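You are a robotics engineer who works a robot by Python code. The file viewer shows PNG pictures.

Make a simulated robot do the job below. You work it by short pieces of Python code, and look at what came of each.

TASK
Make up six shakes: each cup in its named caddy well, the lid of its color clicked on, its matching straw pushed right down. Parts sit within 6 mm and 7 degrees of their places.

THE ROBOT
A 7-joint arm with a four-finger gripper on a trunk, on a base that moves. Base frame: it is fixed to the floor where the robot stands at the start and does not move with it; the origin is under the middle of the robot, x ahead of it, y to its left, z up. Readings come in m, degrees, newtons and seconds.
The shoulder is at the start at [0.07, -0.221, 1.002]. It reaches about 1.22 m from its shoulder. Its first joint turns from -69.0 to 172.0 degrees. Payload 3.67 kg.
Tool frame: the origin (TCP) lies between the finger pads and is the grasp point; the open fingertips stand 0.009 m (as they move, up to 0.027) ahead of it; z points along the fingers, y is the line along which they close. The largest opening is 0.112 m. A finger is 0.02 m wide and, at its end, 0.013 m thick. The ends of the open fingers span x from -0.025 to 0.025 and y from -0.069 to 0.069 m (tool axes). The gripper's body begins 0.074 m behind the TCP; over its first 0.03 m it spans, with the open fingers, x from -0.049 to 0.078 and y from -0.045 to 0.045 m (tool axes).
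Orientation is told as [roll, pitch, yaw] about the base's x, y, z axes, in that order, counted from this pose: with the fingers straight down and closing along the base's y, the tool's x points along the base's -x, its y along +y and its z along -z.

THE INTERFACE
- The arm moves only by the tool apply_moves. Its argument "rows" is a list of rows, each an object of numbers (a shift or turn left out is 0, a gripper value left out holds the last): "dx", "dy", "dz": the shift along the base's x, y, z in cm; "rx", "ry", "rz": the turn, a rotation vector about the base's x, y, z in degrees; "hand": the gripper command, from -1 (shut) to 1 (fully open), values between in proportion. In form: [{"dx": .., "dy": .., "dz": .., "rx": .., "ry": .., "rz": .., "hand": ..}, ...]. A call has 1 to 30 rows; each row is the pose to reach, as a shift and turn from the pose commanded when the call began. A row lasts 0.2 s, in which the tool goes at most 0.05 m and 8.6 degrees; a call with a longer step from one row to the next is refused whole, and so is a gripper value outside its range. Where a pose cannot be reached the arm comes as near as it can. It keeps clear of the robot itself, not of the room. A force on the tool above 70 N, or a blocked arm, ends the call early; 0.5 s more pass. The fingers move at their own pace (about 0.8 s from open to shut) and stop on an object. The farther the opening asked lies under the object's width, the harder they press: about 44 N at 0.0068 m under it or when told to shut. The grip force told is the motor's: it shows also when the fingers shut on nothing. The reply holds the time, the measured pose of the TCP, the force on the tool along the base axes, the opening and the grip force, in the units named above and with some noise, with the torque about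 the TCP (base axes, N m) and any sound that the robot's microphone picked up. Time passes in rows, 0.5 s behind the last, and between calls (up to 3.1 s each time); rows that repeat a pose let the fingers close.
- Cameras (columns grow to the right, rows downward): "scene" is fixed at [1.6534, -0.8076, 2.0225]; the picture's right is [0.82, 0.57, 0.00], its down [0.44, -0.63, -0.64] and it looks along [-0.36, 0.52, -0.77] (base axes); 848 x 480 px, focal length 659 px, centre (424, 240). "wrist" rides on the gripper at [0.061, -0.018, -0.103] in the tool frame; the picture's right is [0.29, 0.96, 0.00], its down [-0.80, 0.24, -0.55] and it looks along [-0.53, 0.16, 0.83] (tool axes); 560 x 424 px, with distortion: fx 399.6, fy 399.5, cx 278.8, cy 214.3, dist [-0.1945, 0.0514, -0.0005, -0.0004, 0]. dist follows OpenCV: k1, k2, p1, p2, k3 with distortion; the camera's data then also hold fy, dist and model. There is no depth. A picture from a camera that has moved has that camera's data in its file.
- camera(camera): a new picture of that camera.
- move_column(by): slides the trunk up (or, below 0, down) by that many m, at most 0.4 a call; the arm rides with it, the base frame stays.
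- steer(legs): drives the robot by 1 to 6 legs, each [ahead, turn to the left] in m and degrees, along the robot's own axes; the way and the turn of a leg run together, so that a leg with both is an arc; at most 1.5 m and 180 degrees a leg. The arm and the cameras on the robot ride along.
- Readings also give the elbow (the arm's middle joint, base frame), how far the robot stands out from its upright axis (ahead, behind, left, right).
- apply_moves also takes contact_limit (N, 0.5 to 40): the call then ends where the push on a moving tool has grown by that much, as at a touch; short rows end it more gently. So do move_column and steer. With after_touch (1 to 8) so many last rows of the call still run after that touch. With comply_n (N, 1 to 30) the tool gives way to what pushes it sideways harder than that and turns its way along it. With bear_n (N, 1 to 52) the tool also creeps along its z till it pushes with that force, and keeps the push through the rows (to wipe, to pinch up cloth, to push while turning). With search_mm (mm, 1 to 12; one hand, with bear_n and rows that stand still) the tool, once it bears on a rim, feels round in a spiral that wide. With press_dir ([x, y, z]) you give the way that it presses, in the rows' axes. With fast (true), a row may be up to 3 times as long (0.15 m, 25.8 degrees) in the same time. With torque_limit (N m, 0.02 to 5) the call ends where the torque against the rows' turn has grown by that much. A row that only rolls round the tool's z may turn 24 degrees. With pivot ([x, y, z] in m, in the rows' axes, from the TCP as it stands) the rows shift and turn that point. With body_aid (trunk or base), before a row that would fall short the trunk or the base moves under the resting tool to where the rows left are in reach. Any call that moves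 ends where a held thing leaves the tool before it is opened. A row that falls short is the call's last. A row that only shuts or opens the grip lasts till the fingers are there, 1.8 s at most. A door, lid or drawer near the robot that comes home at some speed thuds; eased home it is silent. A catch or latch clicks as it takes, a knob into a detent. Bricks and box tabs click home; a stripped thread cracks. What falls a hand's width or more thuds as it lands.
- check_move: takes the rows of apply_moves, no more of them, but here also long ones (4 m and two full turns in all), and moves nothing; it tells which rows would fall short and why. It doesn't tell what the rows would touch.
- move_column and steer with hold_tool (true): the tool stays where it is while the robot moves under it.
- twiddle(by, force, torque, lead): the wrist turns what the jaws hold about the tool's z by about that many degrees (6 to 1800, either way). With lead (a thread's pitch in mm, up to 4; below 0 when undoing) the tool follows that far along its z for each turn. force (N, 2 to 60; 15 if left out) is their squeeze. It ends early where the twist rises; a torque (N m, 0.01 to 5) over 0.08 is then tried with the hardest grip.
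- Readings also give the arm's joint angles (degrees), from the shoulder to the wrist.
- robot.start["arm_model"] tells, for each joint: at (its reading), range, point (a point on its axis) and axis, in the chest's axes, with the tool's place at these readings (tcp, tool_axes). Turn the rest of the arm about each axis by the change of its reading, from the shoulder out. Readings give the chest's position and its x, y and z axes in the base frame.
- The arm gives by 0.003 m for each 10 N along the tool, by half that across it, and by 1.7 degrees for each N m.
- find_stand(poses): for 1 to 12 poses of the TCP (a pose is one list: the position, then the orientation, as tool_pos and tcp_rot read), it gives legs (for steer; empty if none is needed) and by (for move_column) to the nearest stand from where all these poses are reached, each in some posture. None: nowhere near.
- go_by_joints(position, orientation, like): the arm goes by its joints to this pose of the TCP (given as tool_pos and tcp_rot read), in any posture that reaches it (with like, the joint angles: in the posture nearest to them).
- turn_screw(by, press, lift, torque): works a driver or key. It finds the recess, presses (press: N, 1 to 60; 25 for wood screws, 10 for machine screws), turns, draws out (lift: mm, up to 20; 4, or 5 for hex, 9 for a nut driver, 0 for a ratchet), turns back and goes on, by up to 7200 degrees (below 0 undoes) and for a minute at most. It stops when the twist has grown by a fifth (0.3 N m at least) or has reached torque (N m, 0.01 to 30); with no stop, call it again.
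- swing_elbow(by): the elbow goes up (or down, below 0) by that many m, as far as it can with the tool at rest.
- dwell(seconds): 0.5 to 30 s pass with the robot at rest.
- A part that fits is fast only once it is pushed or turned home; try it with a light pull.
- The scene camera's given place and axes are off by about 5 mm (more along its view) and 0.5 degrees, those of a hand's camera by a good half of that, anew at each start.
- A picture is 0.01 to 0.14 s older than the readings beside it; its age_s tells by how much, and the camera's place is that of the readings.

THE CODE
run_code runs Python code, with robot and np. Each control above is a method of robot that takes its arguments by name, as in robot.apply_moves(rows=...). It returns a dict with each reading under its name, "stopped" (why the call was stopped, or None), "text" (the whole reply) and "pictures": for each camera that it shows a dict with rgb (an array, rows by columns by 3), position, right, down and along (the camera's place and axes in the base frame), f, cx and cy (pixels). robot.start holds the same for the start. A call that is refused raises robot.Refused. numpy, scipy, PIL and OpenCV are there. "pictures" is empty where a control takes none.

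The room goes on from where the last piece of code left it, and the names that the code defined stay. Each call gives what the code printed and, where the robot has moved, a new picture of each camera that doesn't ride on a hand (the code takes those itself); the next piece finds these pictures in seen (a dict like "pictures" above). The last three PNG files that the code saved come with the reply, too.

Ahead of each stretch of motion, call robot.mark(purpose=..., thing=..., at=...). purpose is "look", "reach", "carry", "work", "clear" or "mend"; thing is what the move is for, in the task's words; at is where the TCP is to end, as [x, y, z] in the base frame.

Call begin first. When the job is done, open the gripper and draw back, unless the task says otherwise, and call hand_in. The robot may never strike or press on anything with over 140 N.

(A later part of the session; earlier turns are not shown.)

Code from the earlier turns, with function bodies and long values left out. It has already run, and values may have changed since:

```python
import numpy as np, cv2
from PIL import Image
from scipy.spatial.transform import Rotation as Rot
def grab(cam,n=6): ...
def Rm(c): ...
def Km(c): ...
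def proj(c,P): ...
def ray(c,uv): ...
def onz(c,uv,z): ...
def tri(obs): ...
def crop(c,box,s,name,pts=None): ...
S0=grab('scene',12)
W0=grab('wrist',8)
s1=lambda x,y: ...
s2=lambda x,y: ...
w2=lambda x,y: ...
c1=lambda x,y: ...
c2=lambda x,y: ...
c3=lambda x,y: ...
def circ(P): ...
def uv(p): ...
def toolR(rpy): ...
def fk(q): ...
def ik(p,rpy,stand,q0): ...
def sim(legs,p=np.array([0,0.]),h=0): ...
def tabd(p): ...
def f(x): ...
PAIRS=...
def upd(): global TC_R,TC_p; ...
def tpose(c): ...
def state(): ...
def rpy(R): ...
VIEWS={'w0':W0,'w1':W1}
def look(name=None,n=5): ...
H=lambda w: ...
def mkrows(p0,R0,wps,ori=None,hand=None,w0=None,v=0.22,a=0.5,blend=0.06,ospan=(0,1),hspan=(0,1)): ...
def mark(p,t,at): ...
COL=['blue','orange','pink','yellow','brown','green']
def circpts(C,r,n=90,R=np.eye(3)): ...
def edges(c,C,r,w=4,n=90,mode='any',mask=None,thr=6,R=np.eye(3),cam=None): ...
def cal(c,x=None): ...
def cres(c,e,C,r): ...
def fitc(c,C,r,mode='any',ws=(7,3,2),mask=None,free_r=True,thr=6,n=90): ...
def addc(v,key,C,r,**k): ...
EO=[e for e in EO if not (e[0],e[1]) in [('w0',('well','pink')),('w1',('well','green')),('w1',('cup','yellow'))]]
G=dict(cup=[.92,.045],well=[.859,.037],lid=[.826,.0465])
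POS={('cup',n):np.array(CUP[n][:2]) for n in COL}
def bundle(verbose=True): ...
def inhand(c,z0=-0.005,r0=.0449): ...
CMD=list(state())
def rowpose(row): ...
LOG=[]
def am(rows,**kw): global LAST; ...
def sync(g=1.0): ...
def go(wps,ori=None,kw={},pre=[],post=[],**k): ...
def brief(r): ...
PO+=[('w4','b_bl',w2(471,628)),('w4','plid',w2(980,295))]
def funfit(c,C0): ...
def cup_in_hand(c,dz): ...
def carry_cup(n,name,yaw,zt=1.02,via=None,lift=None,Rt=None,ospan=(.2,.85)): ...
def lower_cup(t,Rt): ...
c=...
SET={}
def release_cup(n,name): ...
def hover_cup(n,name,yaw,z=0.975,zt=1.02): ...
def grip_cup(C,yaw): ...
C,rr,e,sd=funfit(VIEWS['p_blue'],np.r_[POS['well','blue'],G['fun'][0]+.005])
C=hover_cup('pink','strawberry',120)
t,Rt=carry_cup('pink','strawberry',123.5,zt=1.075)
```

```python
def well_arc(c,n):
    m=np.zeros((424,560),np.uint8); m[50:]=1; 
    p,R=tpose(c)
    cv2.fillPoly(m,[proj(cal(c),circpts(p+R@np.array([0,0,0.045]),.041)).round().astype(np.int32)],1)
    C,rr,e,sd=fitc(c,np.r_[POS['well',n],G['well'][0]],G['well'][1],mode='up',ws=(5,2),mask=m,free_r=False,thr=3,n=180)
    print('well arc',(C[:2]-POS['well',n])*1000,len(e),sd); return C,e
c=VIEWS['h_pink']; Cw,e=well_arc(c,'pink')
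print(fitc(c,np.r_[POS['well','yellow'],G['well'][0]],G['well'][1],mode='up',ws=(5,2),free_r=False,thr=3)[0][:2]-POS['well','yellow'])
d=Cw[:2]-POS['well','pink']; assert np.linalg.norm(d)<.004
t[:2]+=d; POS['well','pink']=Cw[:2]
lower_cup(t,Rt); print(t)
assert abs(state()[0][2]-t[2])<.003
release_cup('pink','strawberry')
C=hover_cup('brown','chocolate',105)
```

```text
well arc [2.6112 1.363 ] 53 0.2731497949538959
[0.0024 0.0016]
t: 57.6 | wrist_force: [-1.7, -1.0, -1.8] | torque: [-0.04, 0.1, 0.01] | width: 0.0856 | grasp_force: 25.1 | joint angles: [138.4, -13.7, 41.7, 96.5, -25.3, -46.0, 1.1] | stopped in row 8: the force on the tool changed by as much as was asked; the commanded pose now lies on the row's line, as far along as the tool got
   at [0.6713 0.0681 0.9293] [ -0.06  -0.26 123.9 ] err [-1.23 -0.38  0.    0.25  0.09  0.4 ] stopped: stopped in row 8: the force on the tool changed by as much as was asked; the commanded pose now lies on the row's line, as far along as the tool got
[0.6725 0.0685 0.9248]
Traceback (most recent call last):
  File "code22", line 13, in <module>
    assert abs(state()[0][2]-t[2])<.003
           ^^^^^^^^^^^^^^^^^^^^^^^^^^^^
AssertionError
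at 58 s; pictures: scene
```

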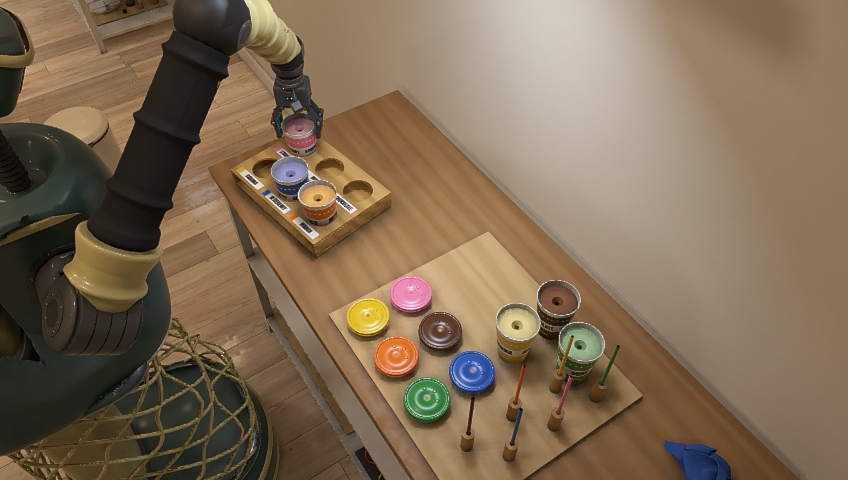

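```python
c=look('x1'); o=cup_in_hand(c,-0.0119)
crop(c,(0,0,560,424),2,'a.png',np.vstack([proj(cal(c),circpts(np.r_[POS['well',k],G['well'][0]],.0371)) for k in COL]))
for p,R,k in PAIRS:
    q,Q=tpose(k); print(p,((q-p)*1000).round(1),(R.T@(q-p)*1000).round(1),Rot.from_matrix(Q@R.T).as_rotvec(degrees=True).round(2))
S=grab('scene',8); crop(S,(230,90,400,260),6,'b.png',np.vstack([proj(cal(S),circpts(np.r_[POS['well',k],G['well'][0]],.0371,40)) for k in COL]))
```

```text
cup in hand [-0.0012  0.      0.0119] 0.0121 82 0.11
[ 0.6984 -0.226   1.1406] [-2.5 -0.   0.1] [ 2.5 -0.  -0.1] [-0.01 -0.13  0.  ]
[ 1.1199 -0.052   1.2418] [-0.5 -1.8 -0.9] [ 1.8 -0.2  0.9] [ 0.03  0.21 -0.03]
[ 1.1918 -0.0318  1.0195] [ 0.8  0.1 -0.5] [ 0.3 -0.7  0.5] [-0.04 -0.03  0.03]
[ 1.2012 -0.0283  0.9171] [-0.2  0.2 -0.2] [-0.3  0.1  0.2] [ 0.05 -0.01  0.  ]
[ 1.2009 -0.0294  0.9172] [-1.1  1.   0.7] [-1.4  0.6 -0.7] [-0.05 -0.03 -0.05]
[ 1.2007 -0.029   0.9172] [-1.1  1.   0.7] [-1.4  0.6 -0.7] [-0.03  0.01 -0.04]
[ 0.7544 -0.0672  0.9849] [-0.9  0.4  0.4] [-0.8  0.5 -0.4] [ 0.02 -0.12  0.04]
[ 0.759  -0.0646  0.9228] [ 0.3  1.  -0.3] [-0.7 -0.8  0.3] [ 0.08 -0.03  0.06]
[ 0.7592 -0.0644  0.9227] [ 0.4  1.  -0.3] [-0.6 -0.9  0.3] [ 0.09 -0.02  0.06]
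[ 1.3049 -0.0799  0.9751] [0.9 0.1 0. ] [ 0.2 -0.8 -0. ] [ 0.21 -0.02  0.1 ]
[ 1.305  -0.0778  0.9169] [ 1.7  1.2 -0.3] [-0.5 -2.   0.3] [ 0.14 -0.17  0.03]
[ 0.8607 -0.0877  0.9792] [2.  1.9 0.4] [-0.5 -2.7 -0.4] [0.13 0.02 0.02]
[ 0.8627 -0.0857  0.9228] [ 0.8  0.2 -1.1] [ 0.3 -0.7  1.1] [0.03 0.02 0.04]
[ 0.8628 -0.0852  0.9237] [ 1.3  0.8 -1.4] [ 0.1 -1.5  1.4] [ 0.04  0.06 -0.02]
[1.3415 0.0166 0.9774] [ 1.2  0.6 -1.9] [ 0.  -1.3  1.9] [0.03 0.03 0.11]
[1.3452 0.0177 0.9198] [ 0.2  1.2 -0. ] [-0.9 -0.8  0. ] [-0.02 -0.01  0.02]
[0.6673 0.0678 0.9844] [ 2.1 -0.4 -0.3] [ 1.5 -1.5  0.3] [ 0.19 -0.13 -0.1 ]
[0.6711 0.0676 0.9296] [ 0.2  0.5 -0.3] [-0.3 -0.5  0.3] [ 0.14 -0.1   0.  ]
at 58 s; pictures: a.png, b.png
```

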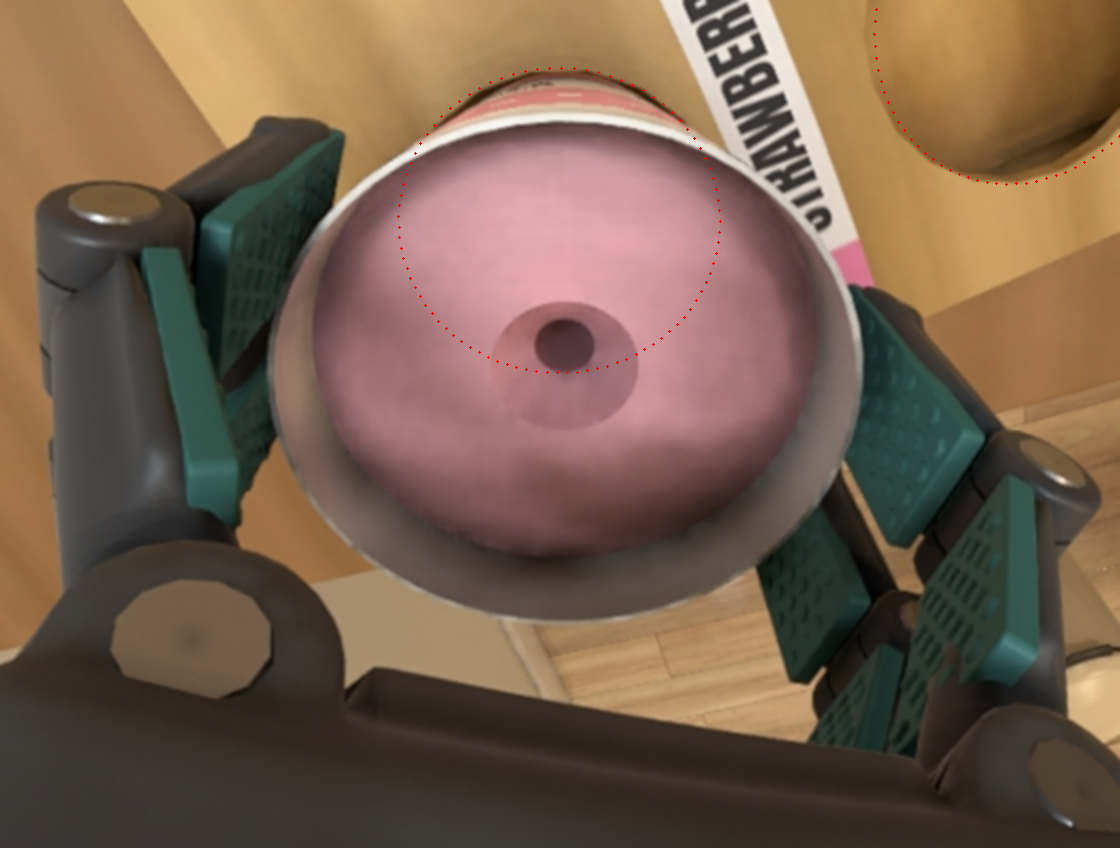

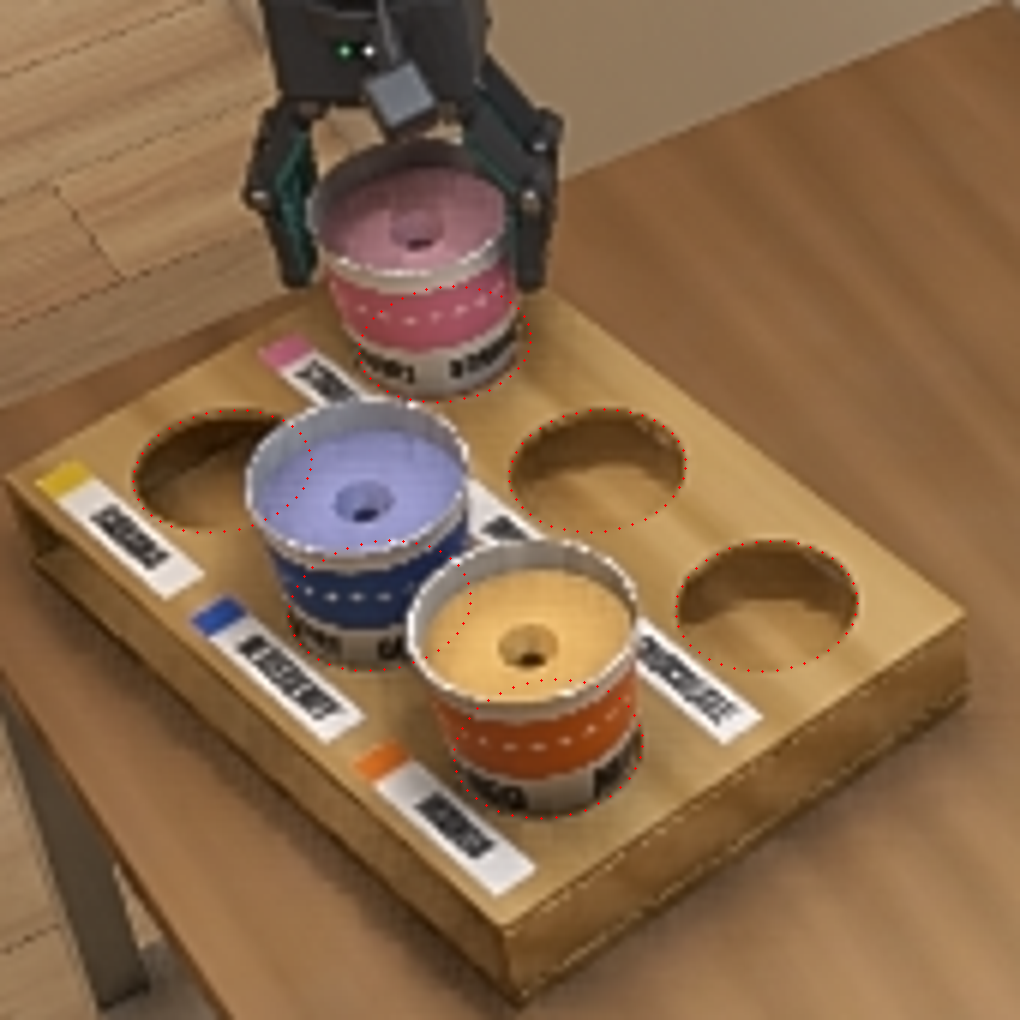

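```python
POS['well','pink']=np.array([0.670,0.0683])
t2=np.r_[CMD[0][:2]+[-.0025,-.0013],t[2]-.006]
r=go([np.r_[t2[:2],CMD[0][2]-.001],t2],Rt,v=0.02,a=0.3,blend=.002,kw=dict(contact_limit=6))
```

```text
t: 58.7 | wrist_force: [1.9, 1.1, -2.5] | torque: [-0.04, 0.01, 0.0] | width: 0.0856 | grasp_force: 25.9 | joint angles: [138.5, -13.9, 41.7, 96.5, -25.3, -46.0, 1.1] | stopped in row 3: the force on the tool changed by as much as was asked; the commanded pose now lies on the row's line, as far along as the tool got
   at [0.6707 0.0676 0.9292] [ -0.09  -0.2  123.95] err [0.65 0.42 0.   0.22 0.04 0.45] stopped: stopped in row 3: the force on the tool changed by as much as was asked; the commanded pose now lies on the row's line, as far along as the tool got
at 59 s; pictures: scene
```

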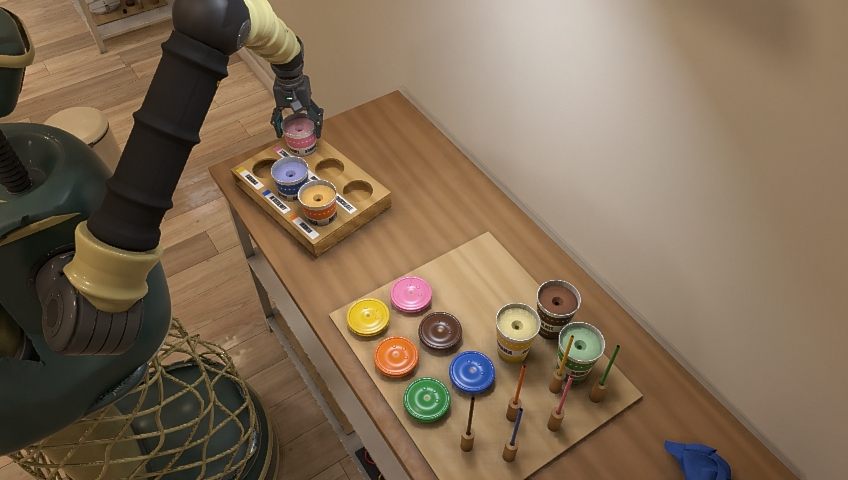

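```python
S=grab('scene',10); ee=[]
def rimz(S,n,xy,z0=.926,r=.0448,mode='white',**k):
    C,rr,e,sd=fitc(S,np.r_[xy,z0],r,mode=mode,ws=(4,2,1.5),free_r=False,**k); k=cal(S)
    d=C-k['position']; d/=np.linalg.norm(d); tt=np.dot(xy-k['position'][:2],d[:2])/np.dot(d[:2],d[:2]); P=k['position']+tt*d
    print(n,'z',round(P[2],4),'side miss mm',((P[:2]-xy)*1000).round(1),len(e),round(sd,2)); return e
for n in ('blue','orange','pink'):
    xy=POS['well',n] if n!='pink' else np.array([0.6693,0.0681]); ee+=list(rimz(S,n,xy))
crop(S,(250,100,360,240),8,'b.png',ee)
# hand camera: distance to the caddy top from label patches
for v in ('p_blue','p_orange','h_pink','x1'): crop(VIEWS[v],(280,0,560,200),3,'t_'+v+'.png')
im=Image.new('RGB',(1680,1200))
for i,v in enumerate(('p_blue','p_orange','h_pink','x1')): im.paste(Image.open('t_'+v+'.png'),(840*(i%2),600*(i//2)))
im.save('a.png')
```

```text
blue z 0.9286 side miss mm [1.6 1.9] 73 0.2
orange z 0.9298 side miss mm [-0.3 -0.3] 76 0.26
pink z 0.9219 side miss mm [-5.  -5.7] 43 0.4
at 59 s; pictures: t_h_pink.png, t_x1.png, a.png
```

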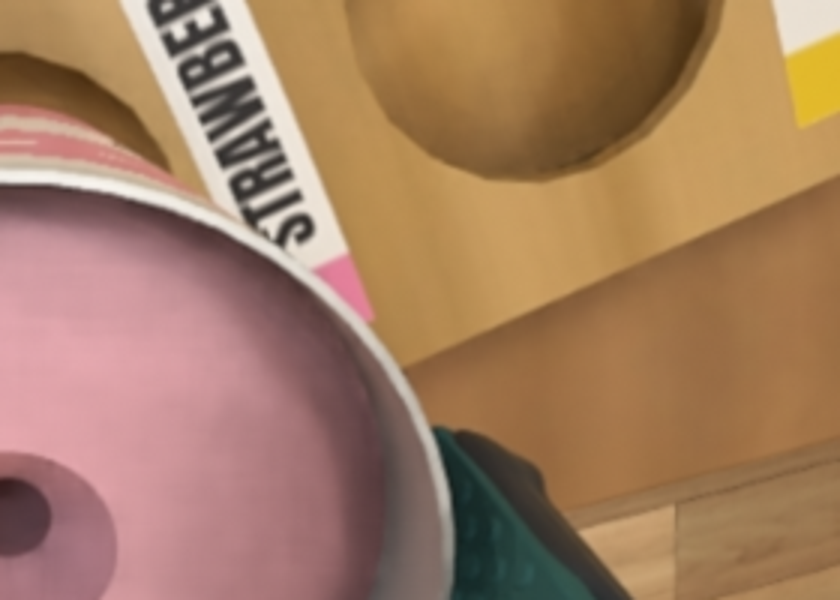

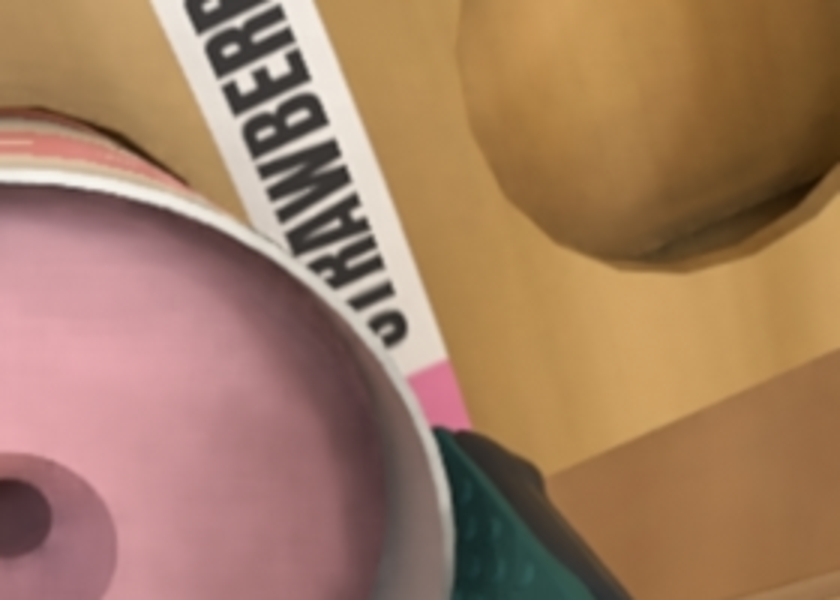

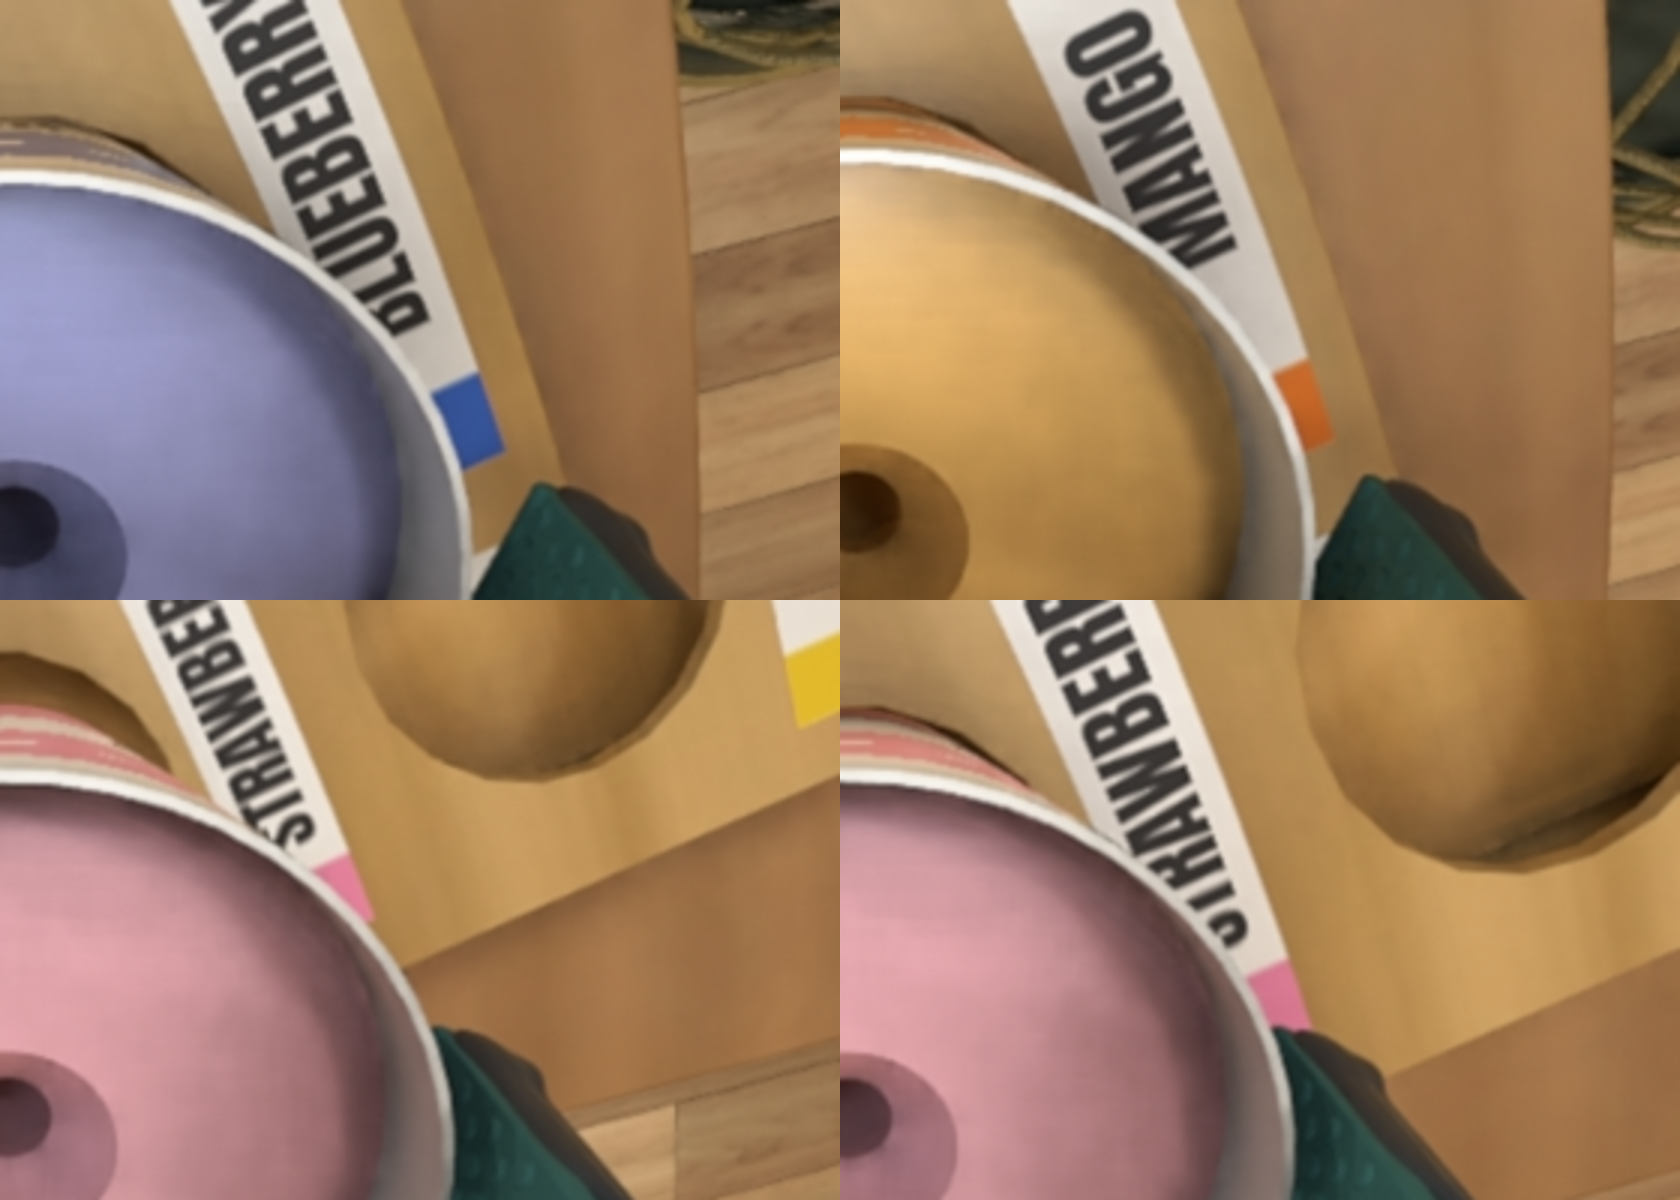

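```python
CMD[0][:2]+=0
c0=look('x2'); print(funfit(c0,np.r_[POS['well','pink'],.9173])[:2])
release_cup('pink','strawberry'); print(funfit(VIEWS['p_pink'],np.r_[POS['well','pink'],.9173])[:2])
crop(VIEWS['p_pink'],(0,0,560,424),2,'a.png')
C=hover_cup('brown','chocolate',105)
```

```text
(array([0.6701, 0.0686, 0.9173]), np.float64(0.012131036272280179))
t: 59.2 | wrist_force: [0.0, 0.0, -1.2] | mean force: [0.78, 0.26, -0.49] | torque: [0.03, 0.01, -0.02] | width: 0.104 | grasp_force: 0.0 | joint angles: [138.6, -14.0, 41.7, 96.5, -25.2, -45.9, 1.2]
   at [0.6696 0.0661 0.929 ] [ -0.22  -0.23 123.91] err [-0.46 -1.07 -0.11  0.31 -0.06  0.41] stopped: None
set pink [0.6689 0.0698 0.9129] 0.012580975292503883 0.15482843042811345 off well [-1.136   1.5013]
(array([0.6707, 0.0682, 0.9173]), np.float64(0.012116080324350022))
t: 64.5 | wrist_force: [-1.1, -0.3, -0.4] | torque: [-0.02, 0.0, 0.0] | width: 0.104 | grasp_force: 0.1 | joint angles: [134.0, 34.6, 13.0, 74.1, -37.4, -64.3, -37.3]
   at [ 1.4521 -0.0282  0.9748] [ -0.21  -0.1  105.44] err [ 0.56 -3.45 -0.18  0.16 -0.18  0.44] stopped: None
[ 1.4519 -0.0246  0.9079] 0.012049234257843147 0.07147948906181231 [ 1.4515 -0.0247]
at 65 s; pictures: scene, a.png, c.png
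```

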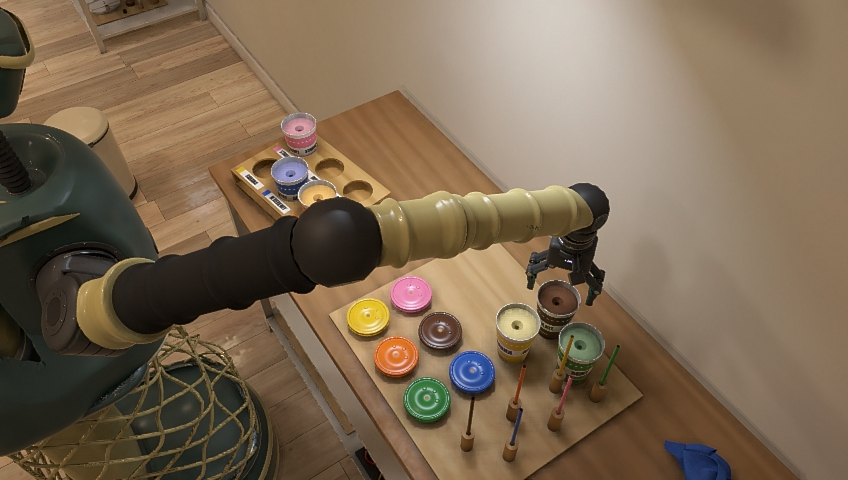

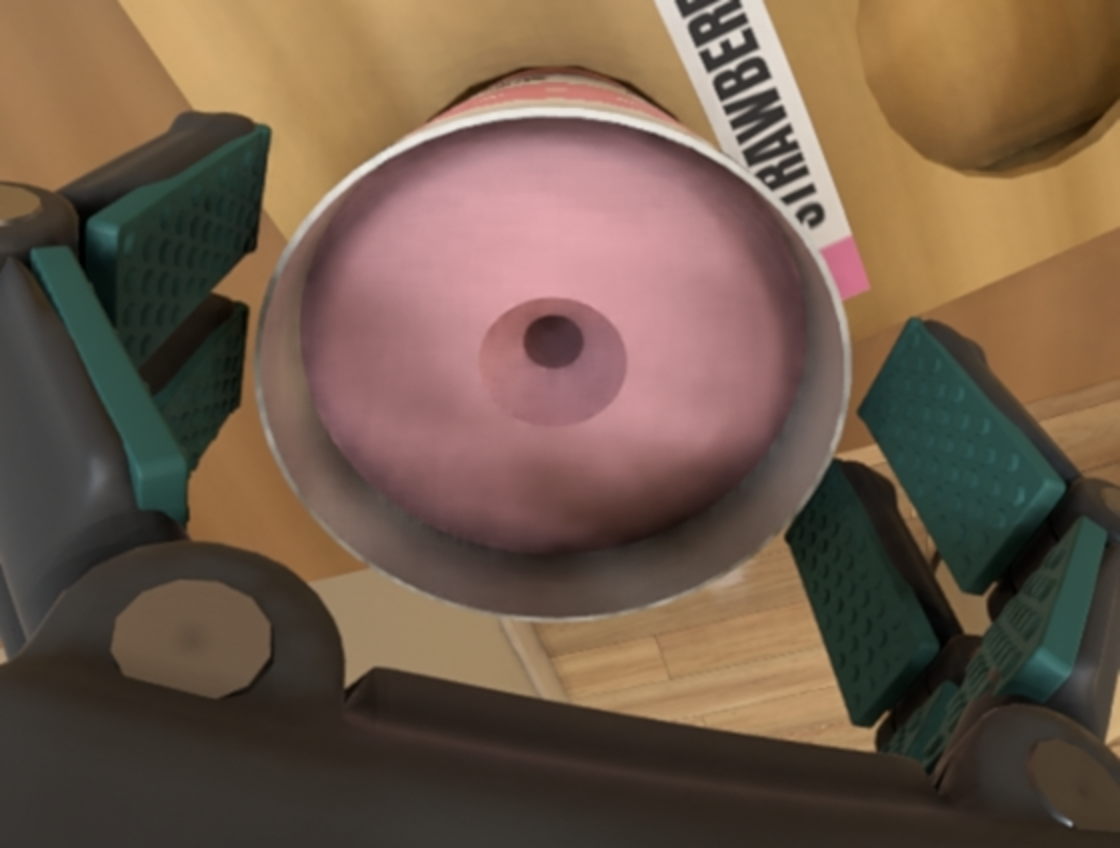

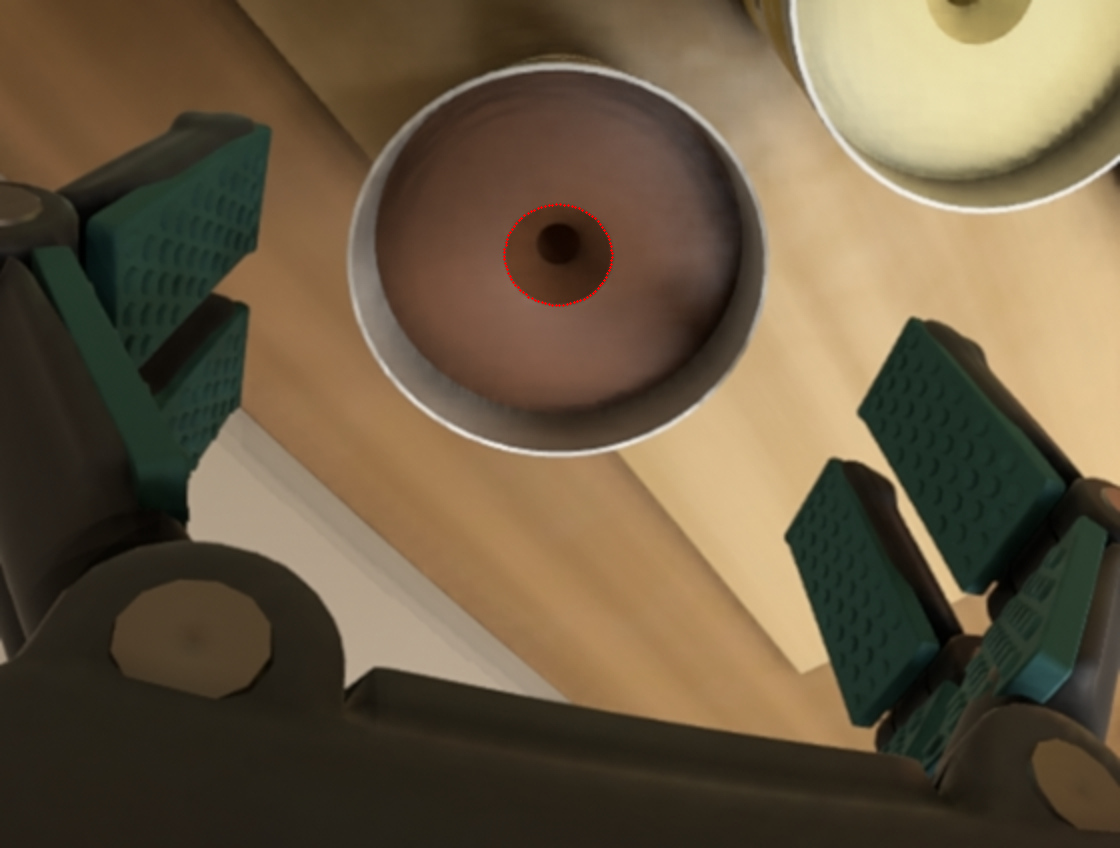

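```python
S=grab('scene',10); ee=[]
for n in ('blue','pink'):
    xy=POS['well',n] if n!='pink' else np.array([0.6693,0.0681]); ee+=list(rimz(S,n,xy,z0=.929))
crop(S,(250,100,360,240),8,'b.png',ee)
# height of caddy top as seen in hand pictures: label patch corners
k=cal(VIEWS['p_pink']); print('pink',[onz(k,[w2(848,236),w2(869,289)],z) for z in (.856,.860)])
k=cal(VIEWS['h_pink']); print('pink',[onz(k,[w2(790,170),w2(809,214)],z) for z in (.856,.860)])
print(tri([(cal(VIEWS['p_pink']),w2(869,289)),(cal(VIEWS['h_pink']),w2(809,214)),(cal(W0),w2(1079,86))]))
print(tri([(cal(VIEWS['p_blue']),w2(896,300)),(cal(W0),w2(778,154))]))
print(tri([(cal(VIEWS['p_orange']),w2(889,291)),(cal(W0),w2(661,330))]))
```

```text
blue z 0.9286 side miss mm [1.6 2. ] 73 0.2
pink z 0.9342 side miss mm [-0.1 -0.1] 82 0.19
pink [array([[0.6284, 0.0144, 0.856 ],
       [0.6131, 0.0168, 0.856 ]]), array([[0.6305, 0.0147, 0.86  ],
       [0.6155, 0.017 , 0.86  ]])]
pink [array([[0.6285, 0.0157, 0.856 ],
       [0.6133, 0.0182, 0.856 ]]), array([[0.6301, 0.0159, 0.86  ],
       [0.6151, 0.0184, 0.86  ]])]
(array([0.6116, 0.0177, 0.8543]), [array([-1.4,  1.8]), array([1.3, 0.7]), array([-1.2,  0.6])])
(array([ 0.698 , -0.1157,  0.8549]), [array([-0.5,  1. ]), array([-0.5,  0. ])])
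(array([ 0.8068, -0.1367,  0.8543]), [array([-0.4,  0.6]), array([-0.3, -0. ])])
at 65 s; pictures: b.png
```

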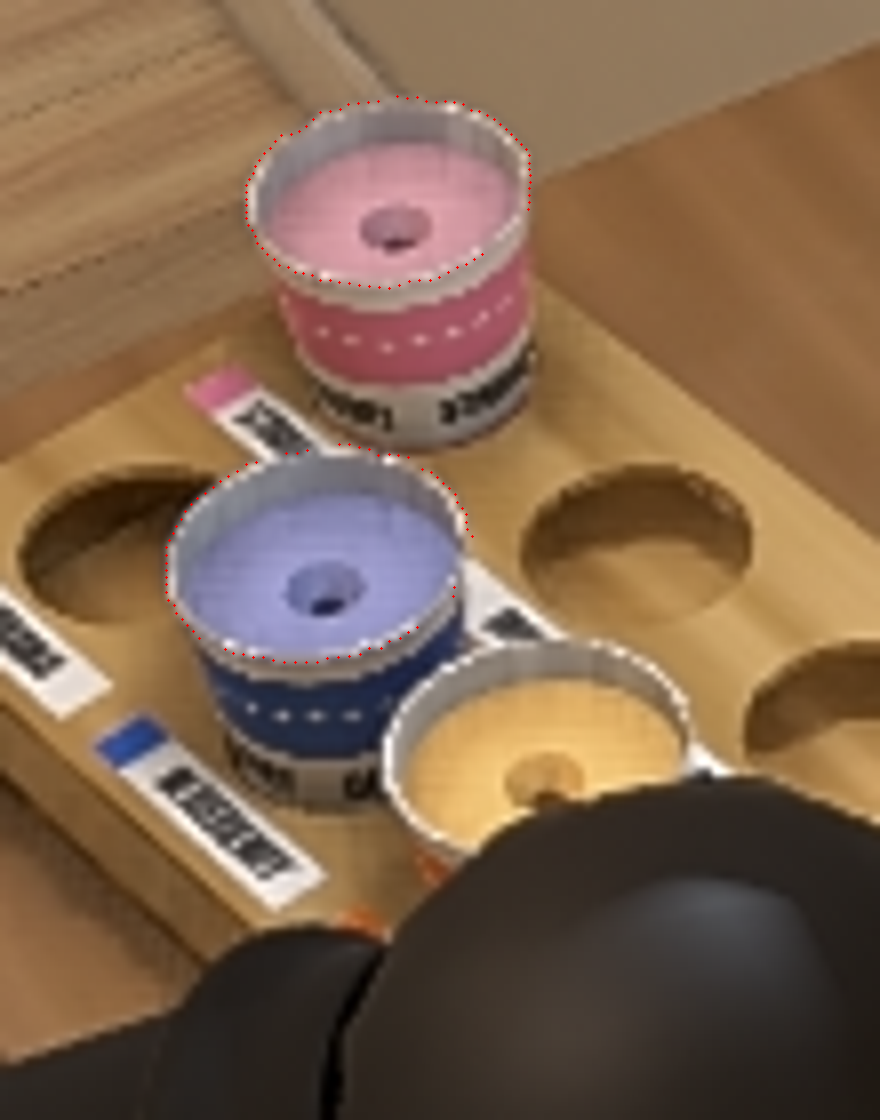

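```python
k=cal(S0)
A=onz(k,s1(65,357),.8555)[0];B=onz(k,s1(562,808),.8555)[0]; print(A,B,np.degrees(np.arctan2(*(B-A)[1::-1])))
pts=[]
for z in (.80,.81,.82):
    pts+=list(proj(k,[np.r_[(A+(B-A)*s)[:2],z] for s in np.linspace(0,1,9)]))
crop(S0,(225,160,335,265),10,'a.png',pts)
k=cal(W0); pts=[]
for z in (.80,.81,.82):
    pts+=list(proj(k,[np.r_[(A+(B-A)*s)[:2],z] for s in np.linspace(0.2,1,9)]))
crop(W0,(250,50,420,260),6,'b.png',pts)
# polygon of the well in hand picture
for v,n in (('x1','yellow'),('h_pink','yellow'),('w0','blue'),('w0','yellow'),('g2','brown')):
    C,rr,e,sd=fitc(VIEWS[v],np.r_[POS['well',n],.8555],.037,mode='up',ws=(6,3),thr=2,n=360)
    P=onz(cal(VIEWS[v]),e,.8555)-C; an=np.arctan2(P[:,1],P[:,0]); d=np.hypot(P[:,0],P[:,1])-rr
    sp=[(N,round(2000*abs(np.mean(d*np.exp(1j*N*an))),2),round(np.degrees(np.angle(np.mean(d*np.exp(1j*N*an))))/N,1)) for N in (12,14,16,18,20,24)]
    print(v,n,rr,sp)
```

```text
[ 0.5744 -0.0989  0.8555] [ 0.9093 -0.1666  0.8555] -11.428760934448327
x1 yellow 0.03771780537086707 [(12, np.float64(0.03), np.float64(11.6)), (14, np.float64(0.04), np.float64(11.4)), (16, np.float64(0.02), np.float64(5.9)), (18, np.float64(0.05), np.float64(-5.8)), (20, np.float64(0.18), np.float64(7.3)), (24, np.float64(0.04), np.float64(3.1))]
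h_pink yellow 0.037450484787236234 [(12, np.float64(0.01), np.float64(-9.5)), (14, np.float64(0.02), np.float64(-2.5)), (16, np.float64(0.03), np.float64(7.2)), (18, np.float64(0.0), np.float64(-9.3)), (20, np.float64(0.17), np.float64(6.7)), (24, np.float64(0.02), np.float64(5.4))]
w0 blue 0.0373117378654159 [(12, np.float64(0.0), np.float64(-2.8)), (14, np.float64(0.02), np.float64(5.4)), (16, np.float64(0.01), np.float64(7.4)), (18, np.float64(0.04), np.float64(7.5)), (20, np.float64(0.18), np.float64(7.1)), (24, np.float64(0.01), np.float64(6.0))]
w0 yellow 0.03718171643725431 [(12, np.float64(0.02), np.float64(-10.7)), (14, np.float64(0.0), np.float64(8.5)), (16, np.float64(0.02), np.float64(-8.1)), (18, np.float64(0.02), np.float64(-9.1)), (20, np.float64(0.15), np.float64(7.0)), (24, np.float64(0.01), np.float64(3.8))]
g2 brown 0.037642702428317014 [(12, np.float64(0.02), np.float64(7.9)), (14, np.float64(0.02), np.float64(7.1)), (16, np.float64(0.02), np.float64(5.8)), (18, np.float64(0.08), np.float64(8.9)), (20, np.float64(0.16), np.float64(6.5)), (24, np.float64(0.05), np.float64(-4.6))]
at 65 s; pictures: a.png, b.png
```

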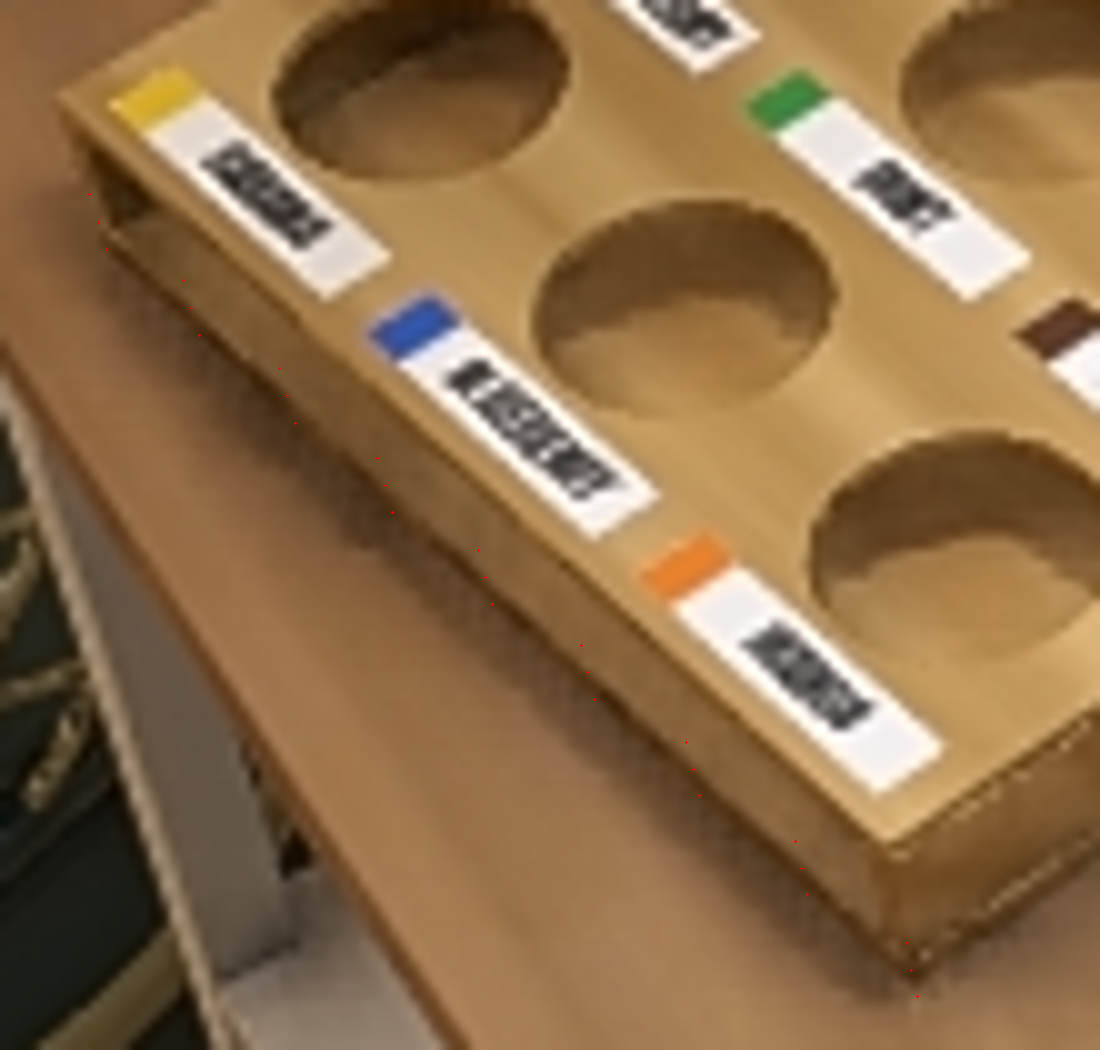

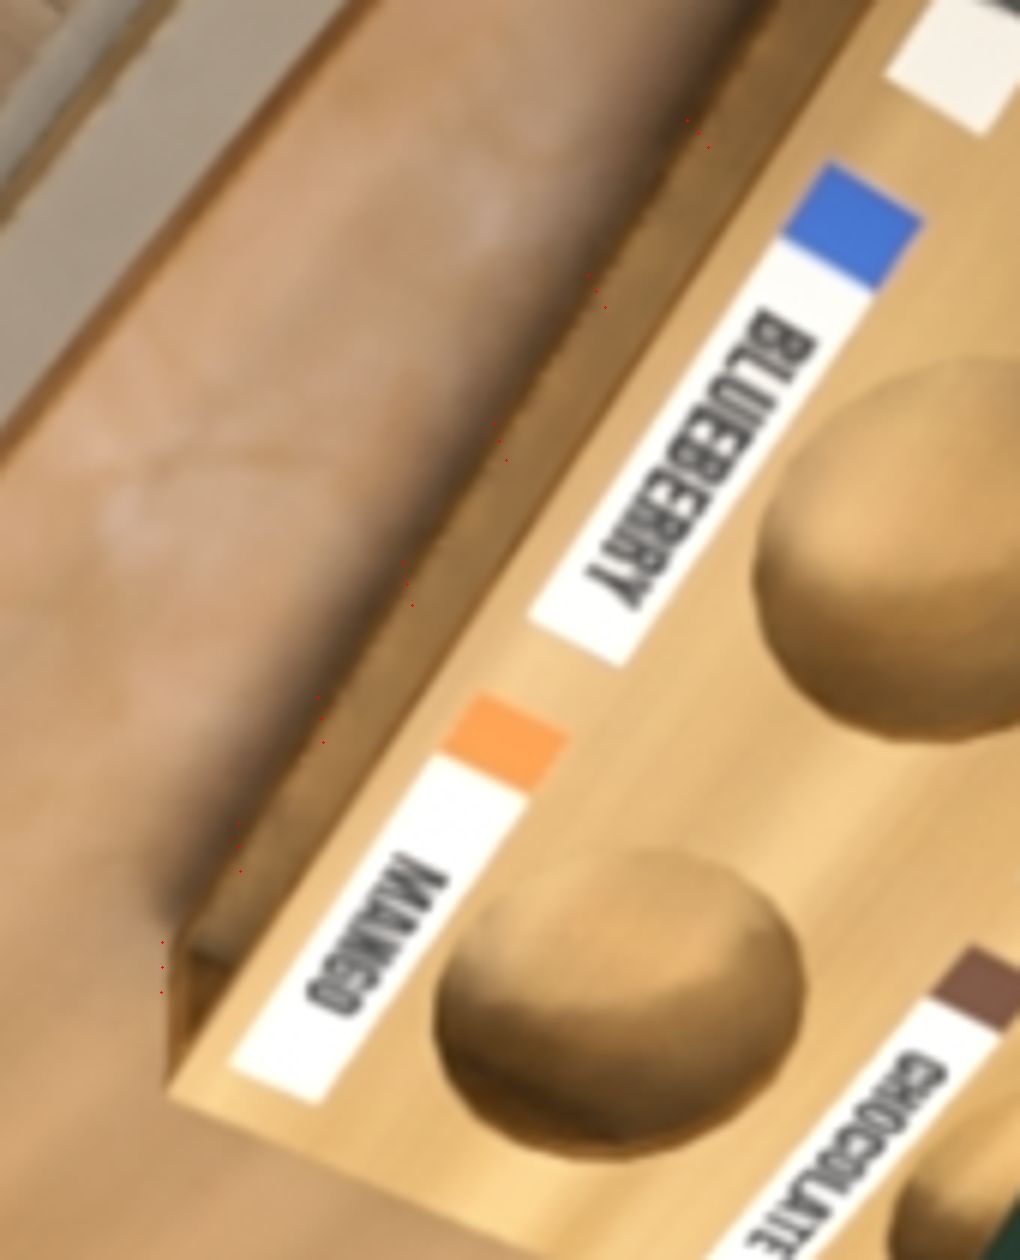

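```python
CMD0=CMD[0].copy()
t=np.r_[C[:2]+[0,.001],0.917]
r=go([t+[0,0,.03],t],[0,0,105],v=0.1,a=0.3,blend=0.02,post=[dict(hand=H(.0805))]*3)
assert r['grasp_force']>12 and r['width']>.082
t,Rt=carry_cup('brown','chocolate',115.6,zt=1.05,ospan=(.3,.85))
Cw,e=well_arc(VIEWS['h_brown'],'brown')
```

```text
Traceback (most recent call last):
  File "code29", line 4, in <module>
    r=go([t+[0,0,.03],t],[0,0,105],v=0.1,a=0.3,blend=0.02,post=[dict(hand=H(.0805))]*3)
  File "code18", line 21, in go
    assert len(rows)<=30,len(rows)
           ^^^^^^^^^^^^^
AssertionError: 35
at 65 s; pictures: none, as the robot has not moved
```

```python
def grip_cup(n,yaw,off=(0,0)):
    C,rr,e,sd=funfit(look(),np.r_[POS['cup',n],G['fun'][0]])
    t=np.r_[C[:2]+off,0.917]; assert np.linalg.norm(t[:2]-CMD[0][:2])<.008
    r=go([t+[0,0,.03],t],[0,0,yaw],v=0.1,a=0.3,blend=0.02,post=[dict(hand=H(.0805))]*3)
    assert r['grasp_force']>12 and r['width']>.082
grip_cup('brown',105,(0,.001))
t,Rt=carry_cup('brown','chocolate',115.6,zt=1.05,ospan=(.3,.85))
Cw,e=well_arc(VIEWS['h_brown'],'brown')
```

```text
t: 67.6 | wrist_force: [0.8, 1.4, 0.6] | mean force: [1.43, 0.14, 0.03] | torque: [0.06, -0.05, -0.01] | width: 0.0852 | grasp_force: 25.6 | joint angles: [130.0, 35.0, 13.5, 74.9, -38.5, -59.9, -36.4]
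   at [ 1.4508 -0.0249  0.9163] [ -0.25  -0.04 105.39] err [-1.08 -1.26 -0.66  0.1  -0.23  0.39] stopped: None
cup in hand [ 0.0003 -0.      0.0084] 0.0121 90 0.12
t: 72.4 | wrist_force: [0.3, 0.1, -2.5] | torque: [0.01, -0.01, -0.03] | width: 0.0852 | grasp_force: 25.0 | joint angles: [144.1, 3.3, 31.6, 106.5, -28.4, -46.7, -3.7]
   at [0.8845 0.0246 0.9801] [  0.03  -0.02 115.63] err [-1.08 -0.79  0.77  0.01  0.04  0.03] stopped: None
cup in hand [0.0004 0.     0.0084] 0.0121 90 0.13
well arc [1.2483 0.8455] 51 0.27148475435947483
at 72 s; pictures: scene, a.png
```

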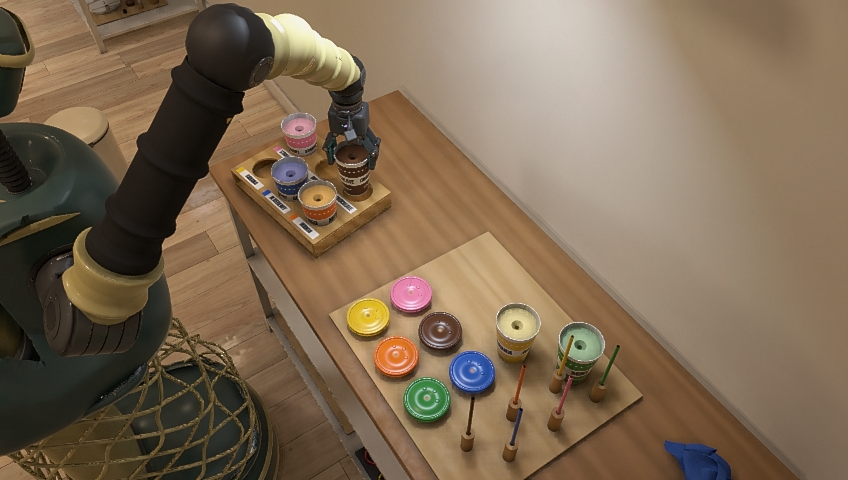

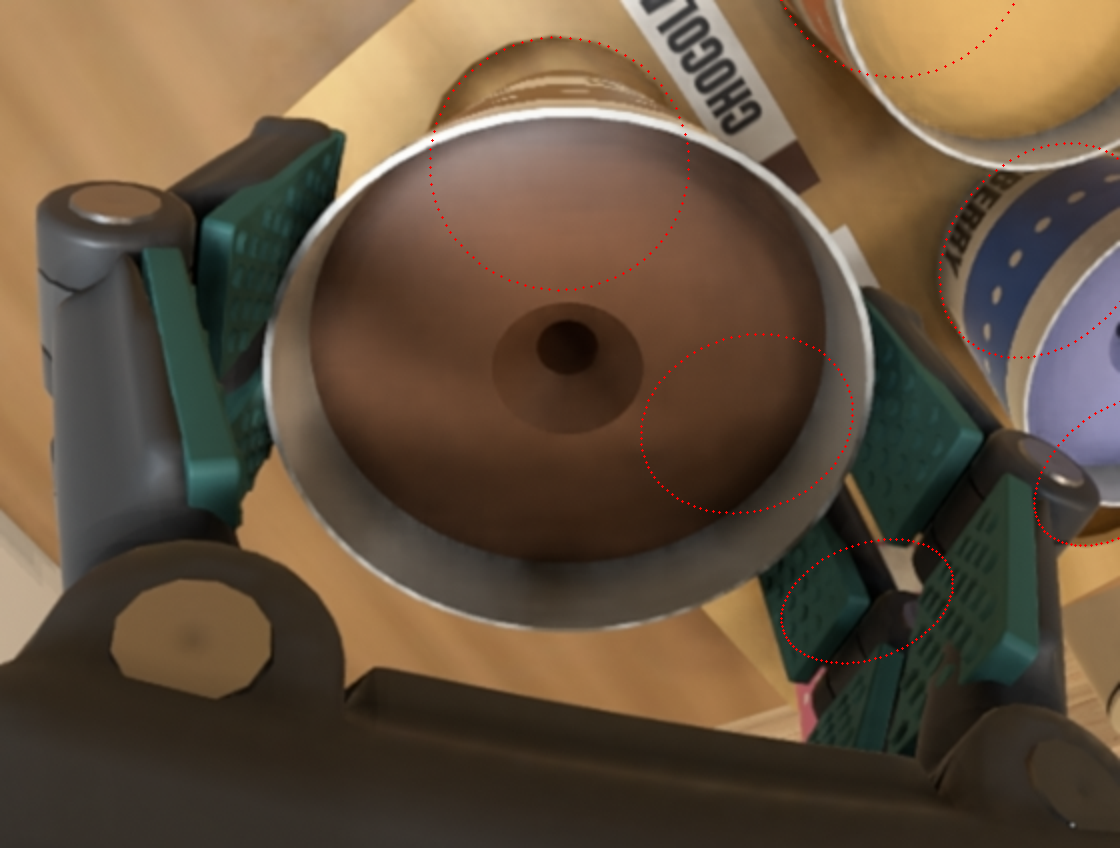

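```python
t[:2]+=[.0005,.0004]
r=go([t-[0,0,0.010]],Rt,v=0.05,a=0.3,kw=dict(contact_limit=10)); print(t)
c=look(); cup_in_hand(c,-.0084); crop(c,(0,0,560,424),2,'a.png')
```

```text
t: 75.7 | wrist_force: [-0.4, -0.6, -3.8] | torque: [0.04, -0.01, 0.01] | width: 0.0845 | grasp_force: 23.9 | joint angles: [140.5, 0.9, 29.4, 107.4, -29.6, -40.9, -2.9] | stopped in row 8: the force on the tool changed by as much as was asked; the commanded pose now lies on the row's line, as far along as the tool got
   at [0.8851 0.0253 0.9222] [ -0.17  -0.24 115.56] err [-0.96 -0.44  0.    0.29 -0.05 -0.04] stopped: stopped in row 8: the force on the tool changed by as much as was asked; the commanded pose now lies on the row's line, as far along as the tool got
[0.8861 0.0258 0.9213]
cup in hand [0.0001 0.0004 0.0084] 0.0122 89 0.13
at 76 s; pictures: scene, a.png
```

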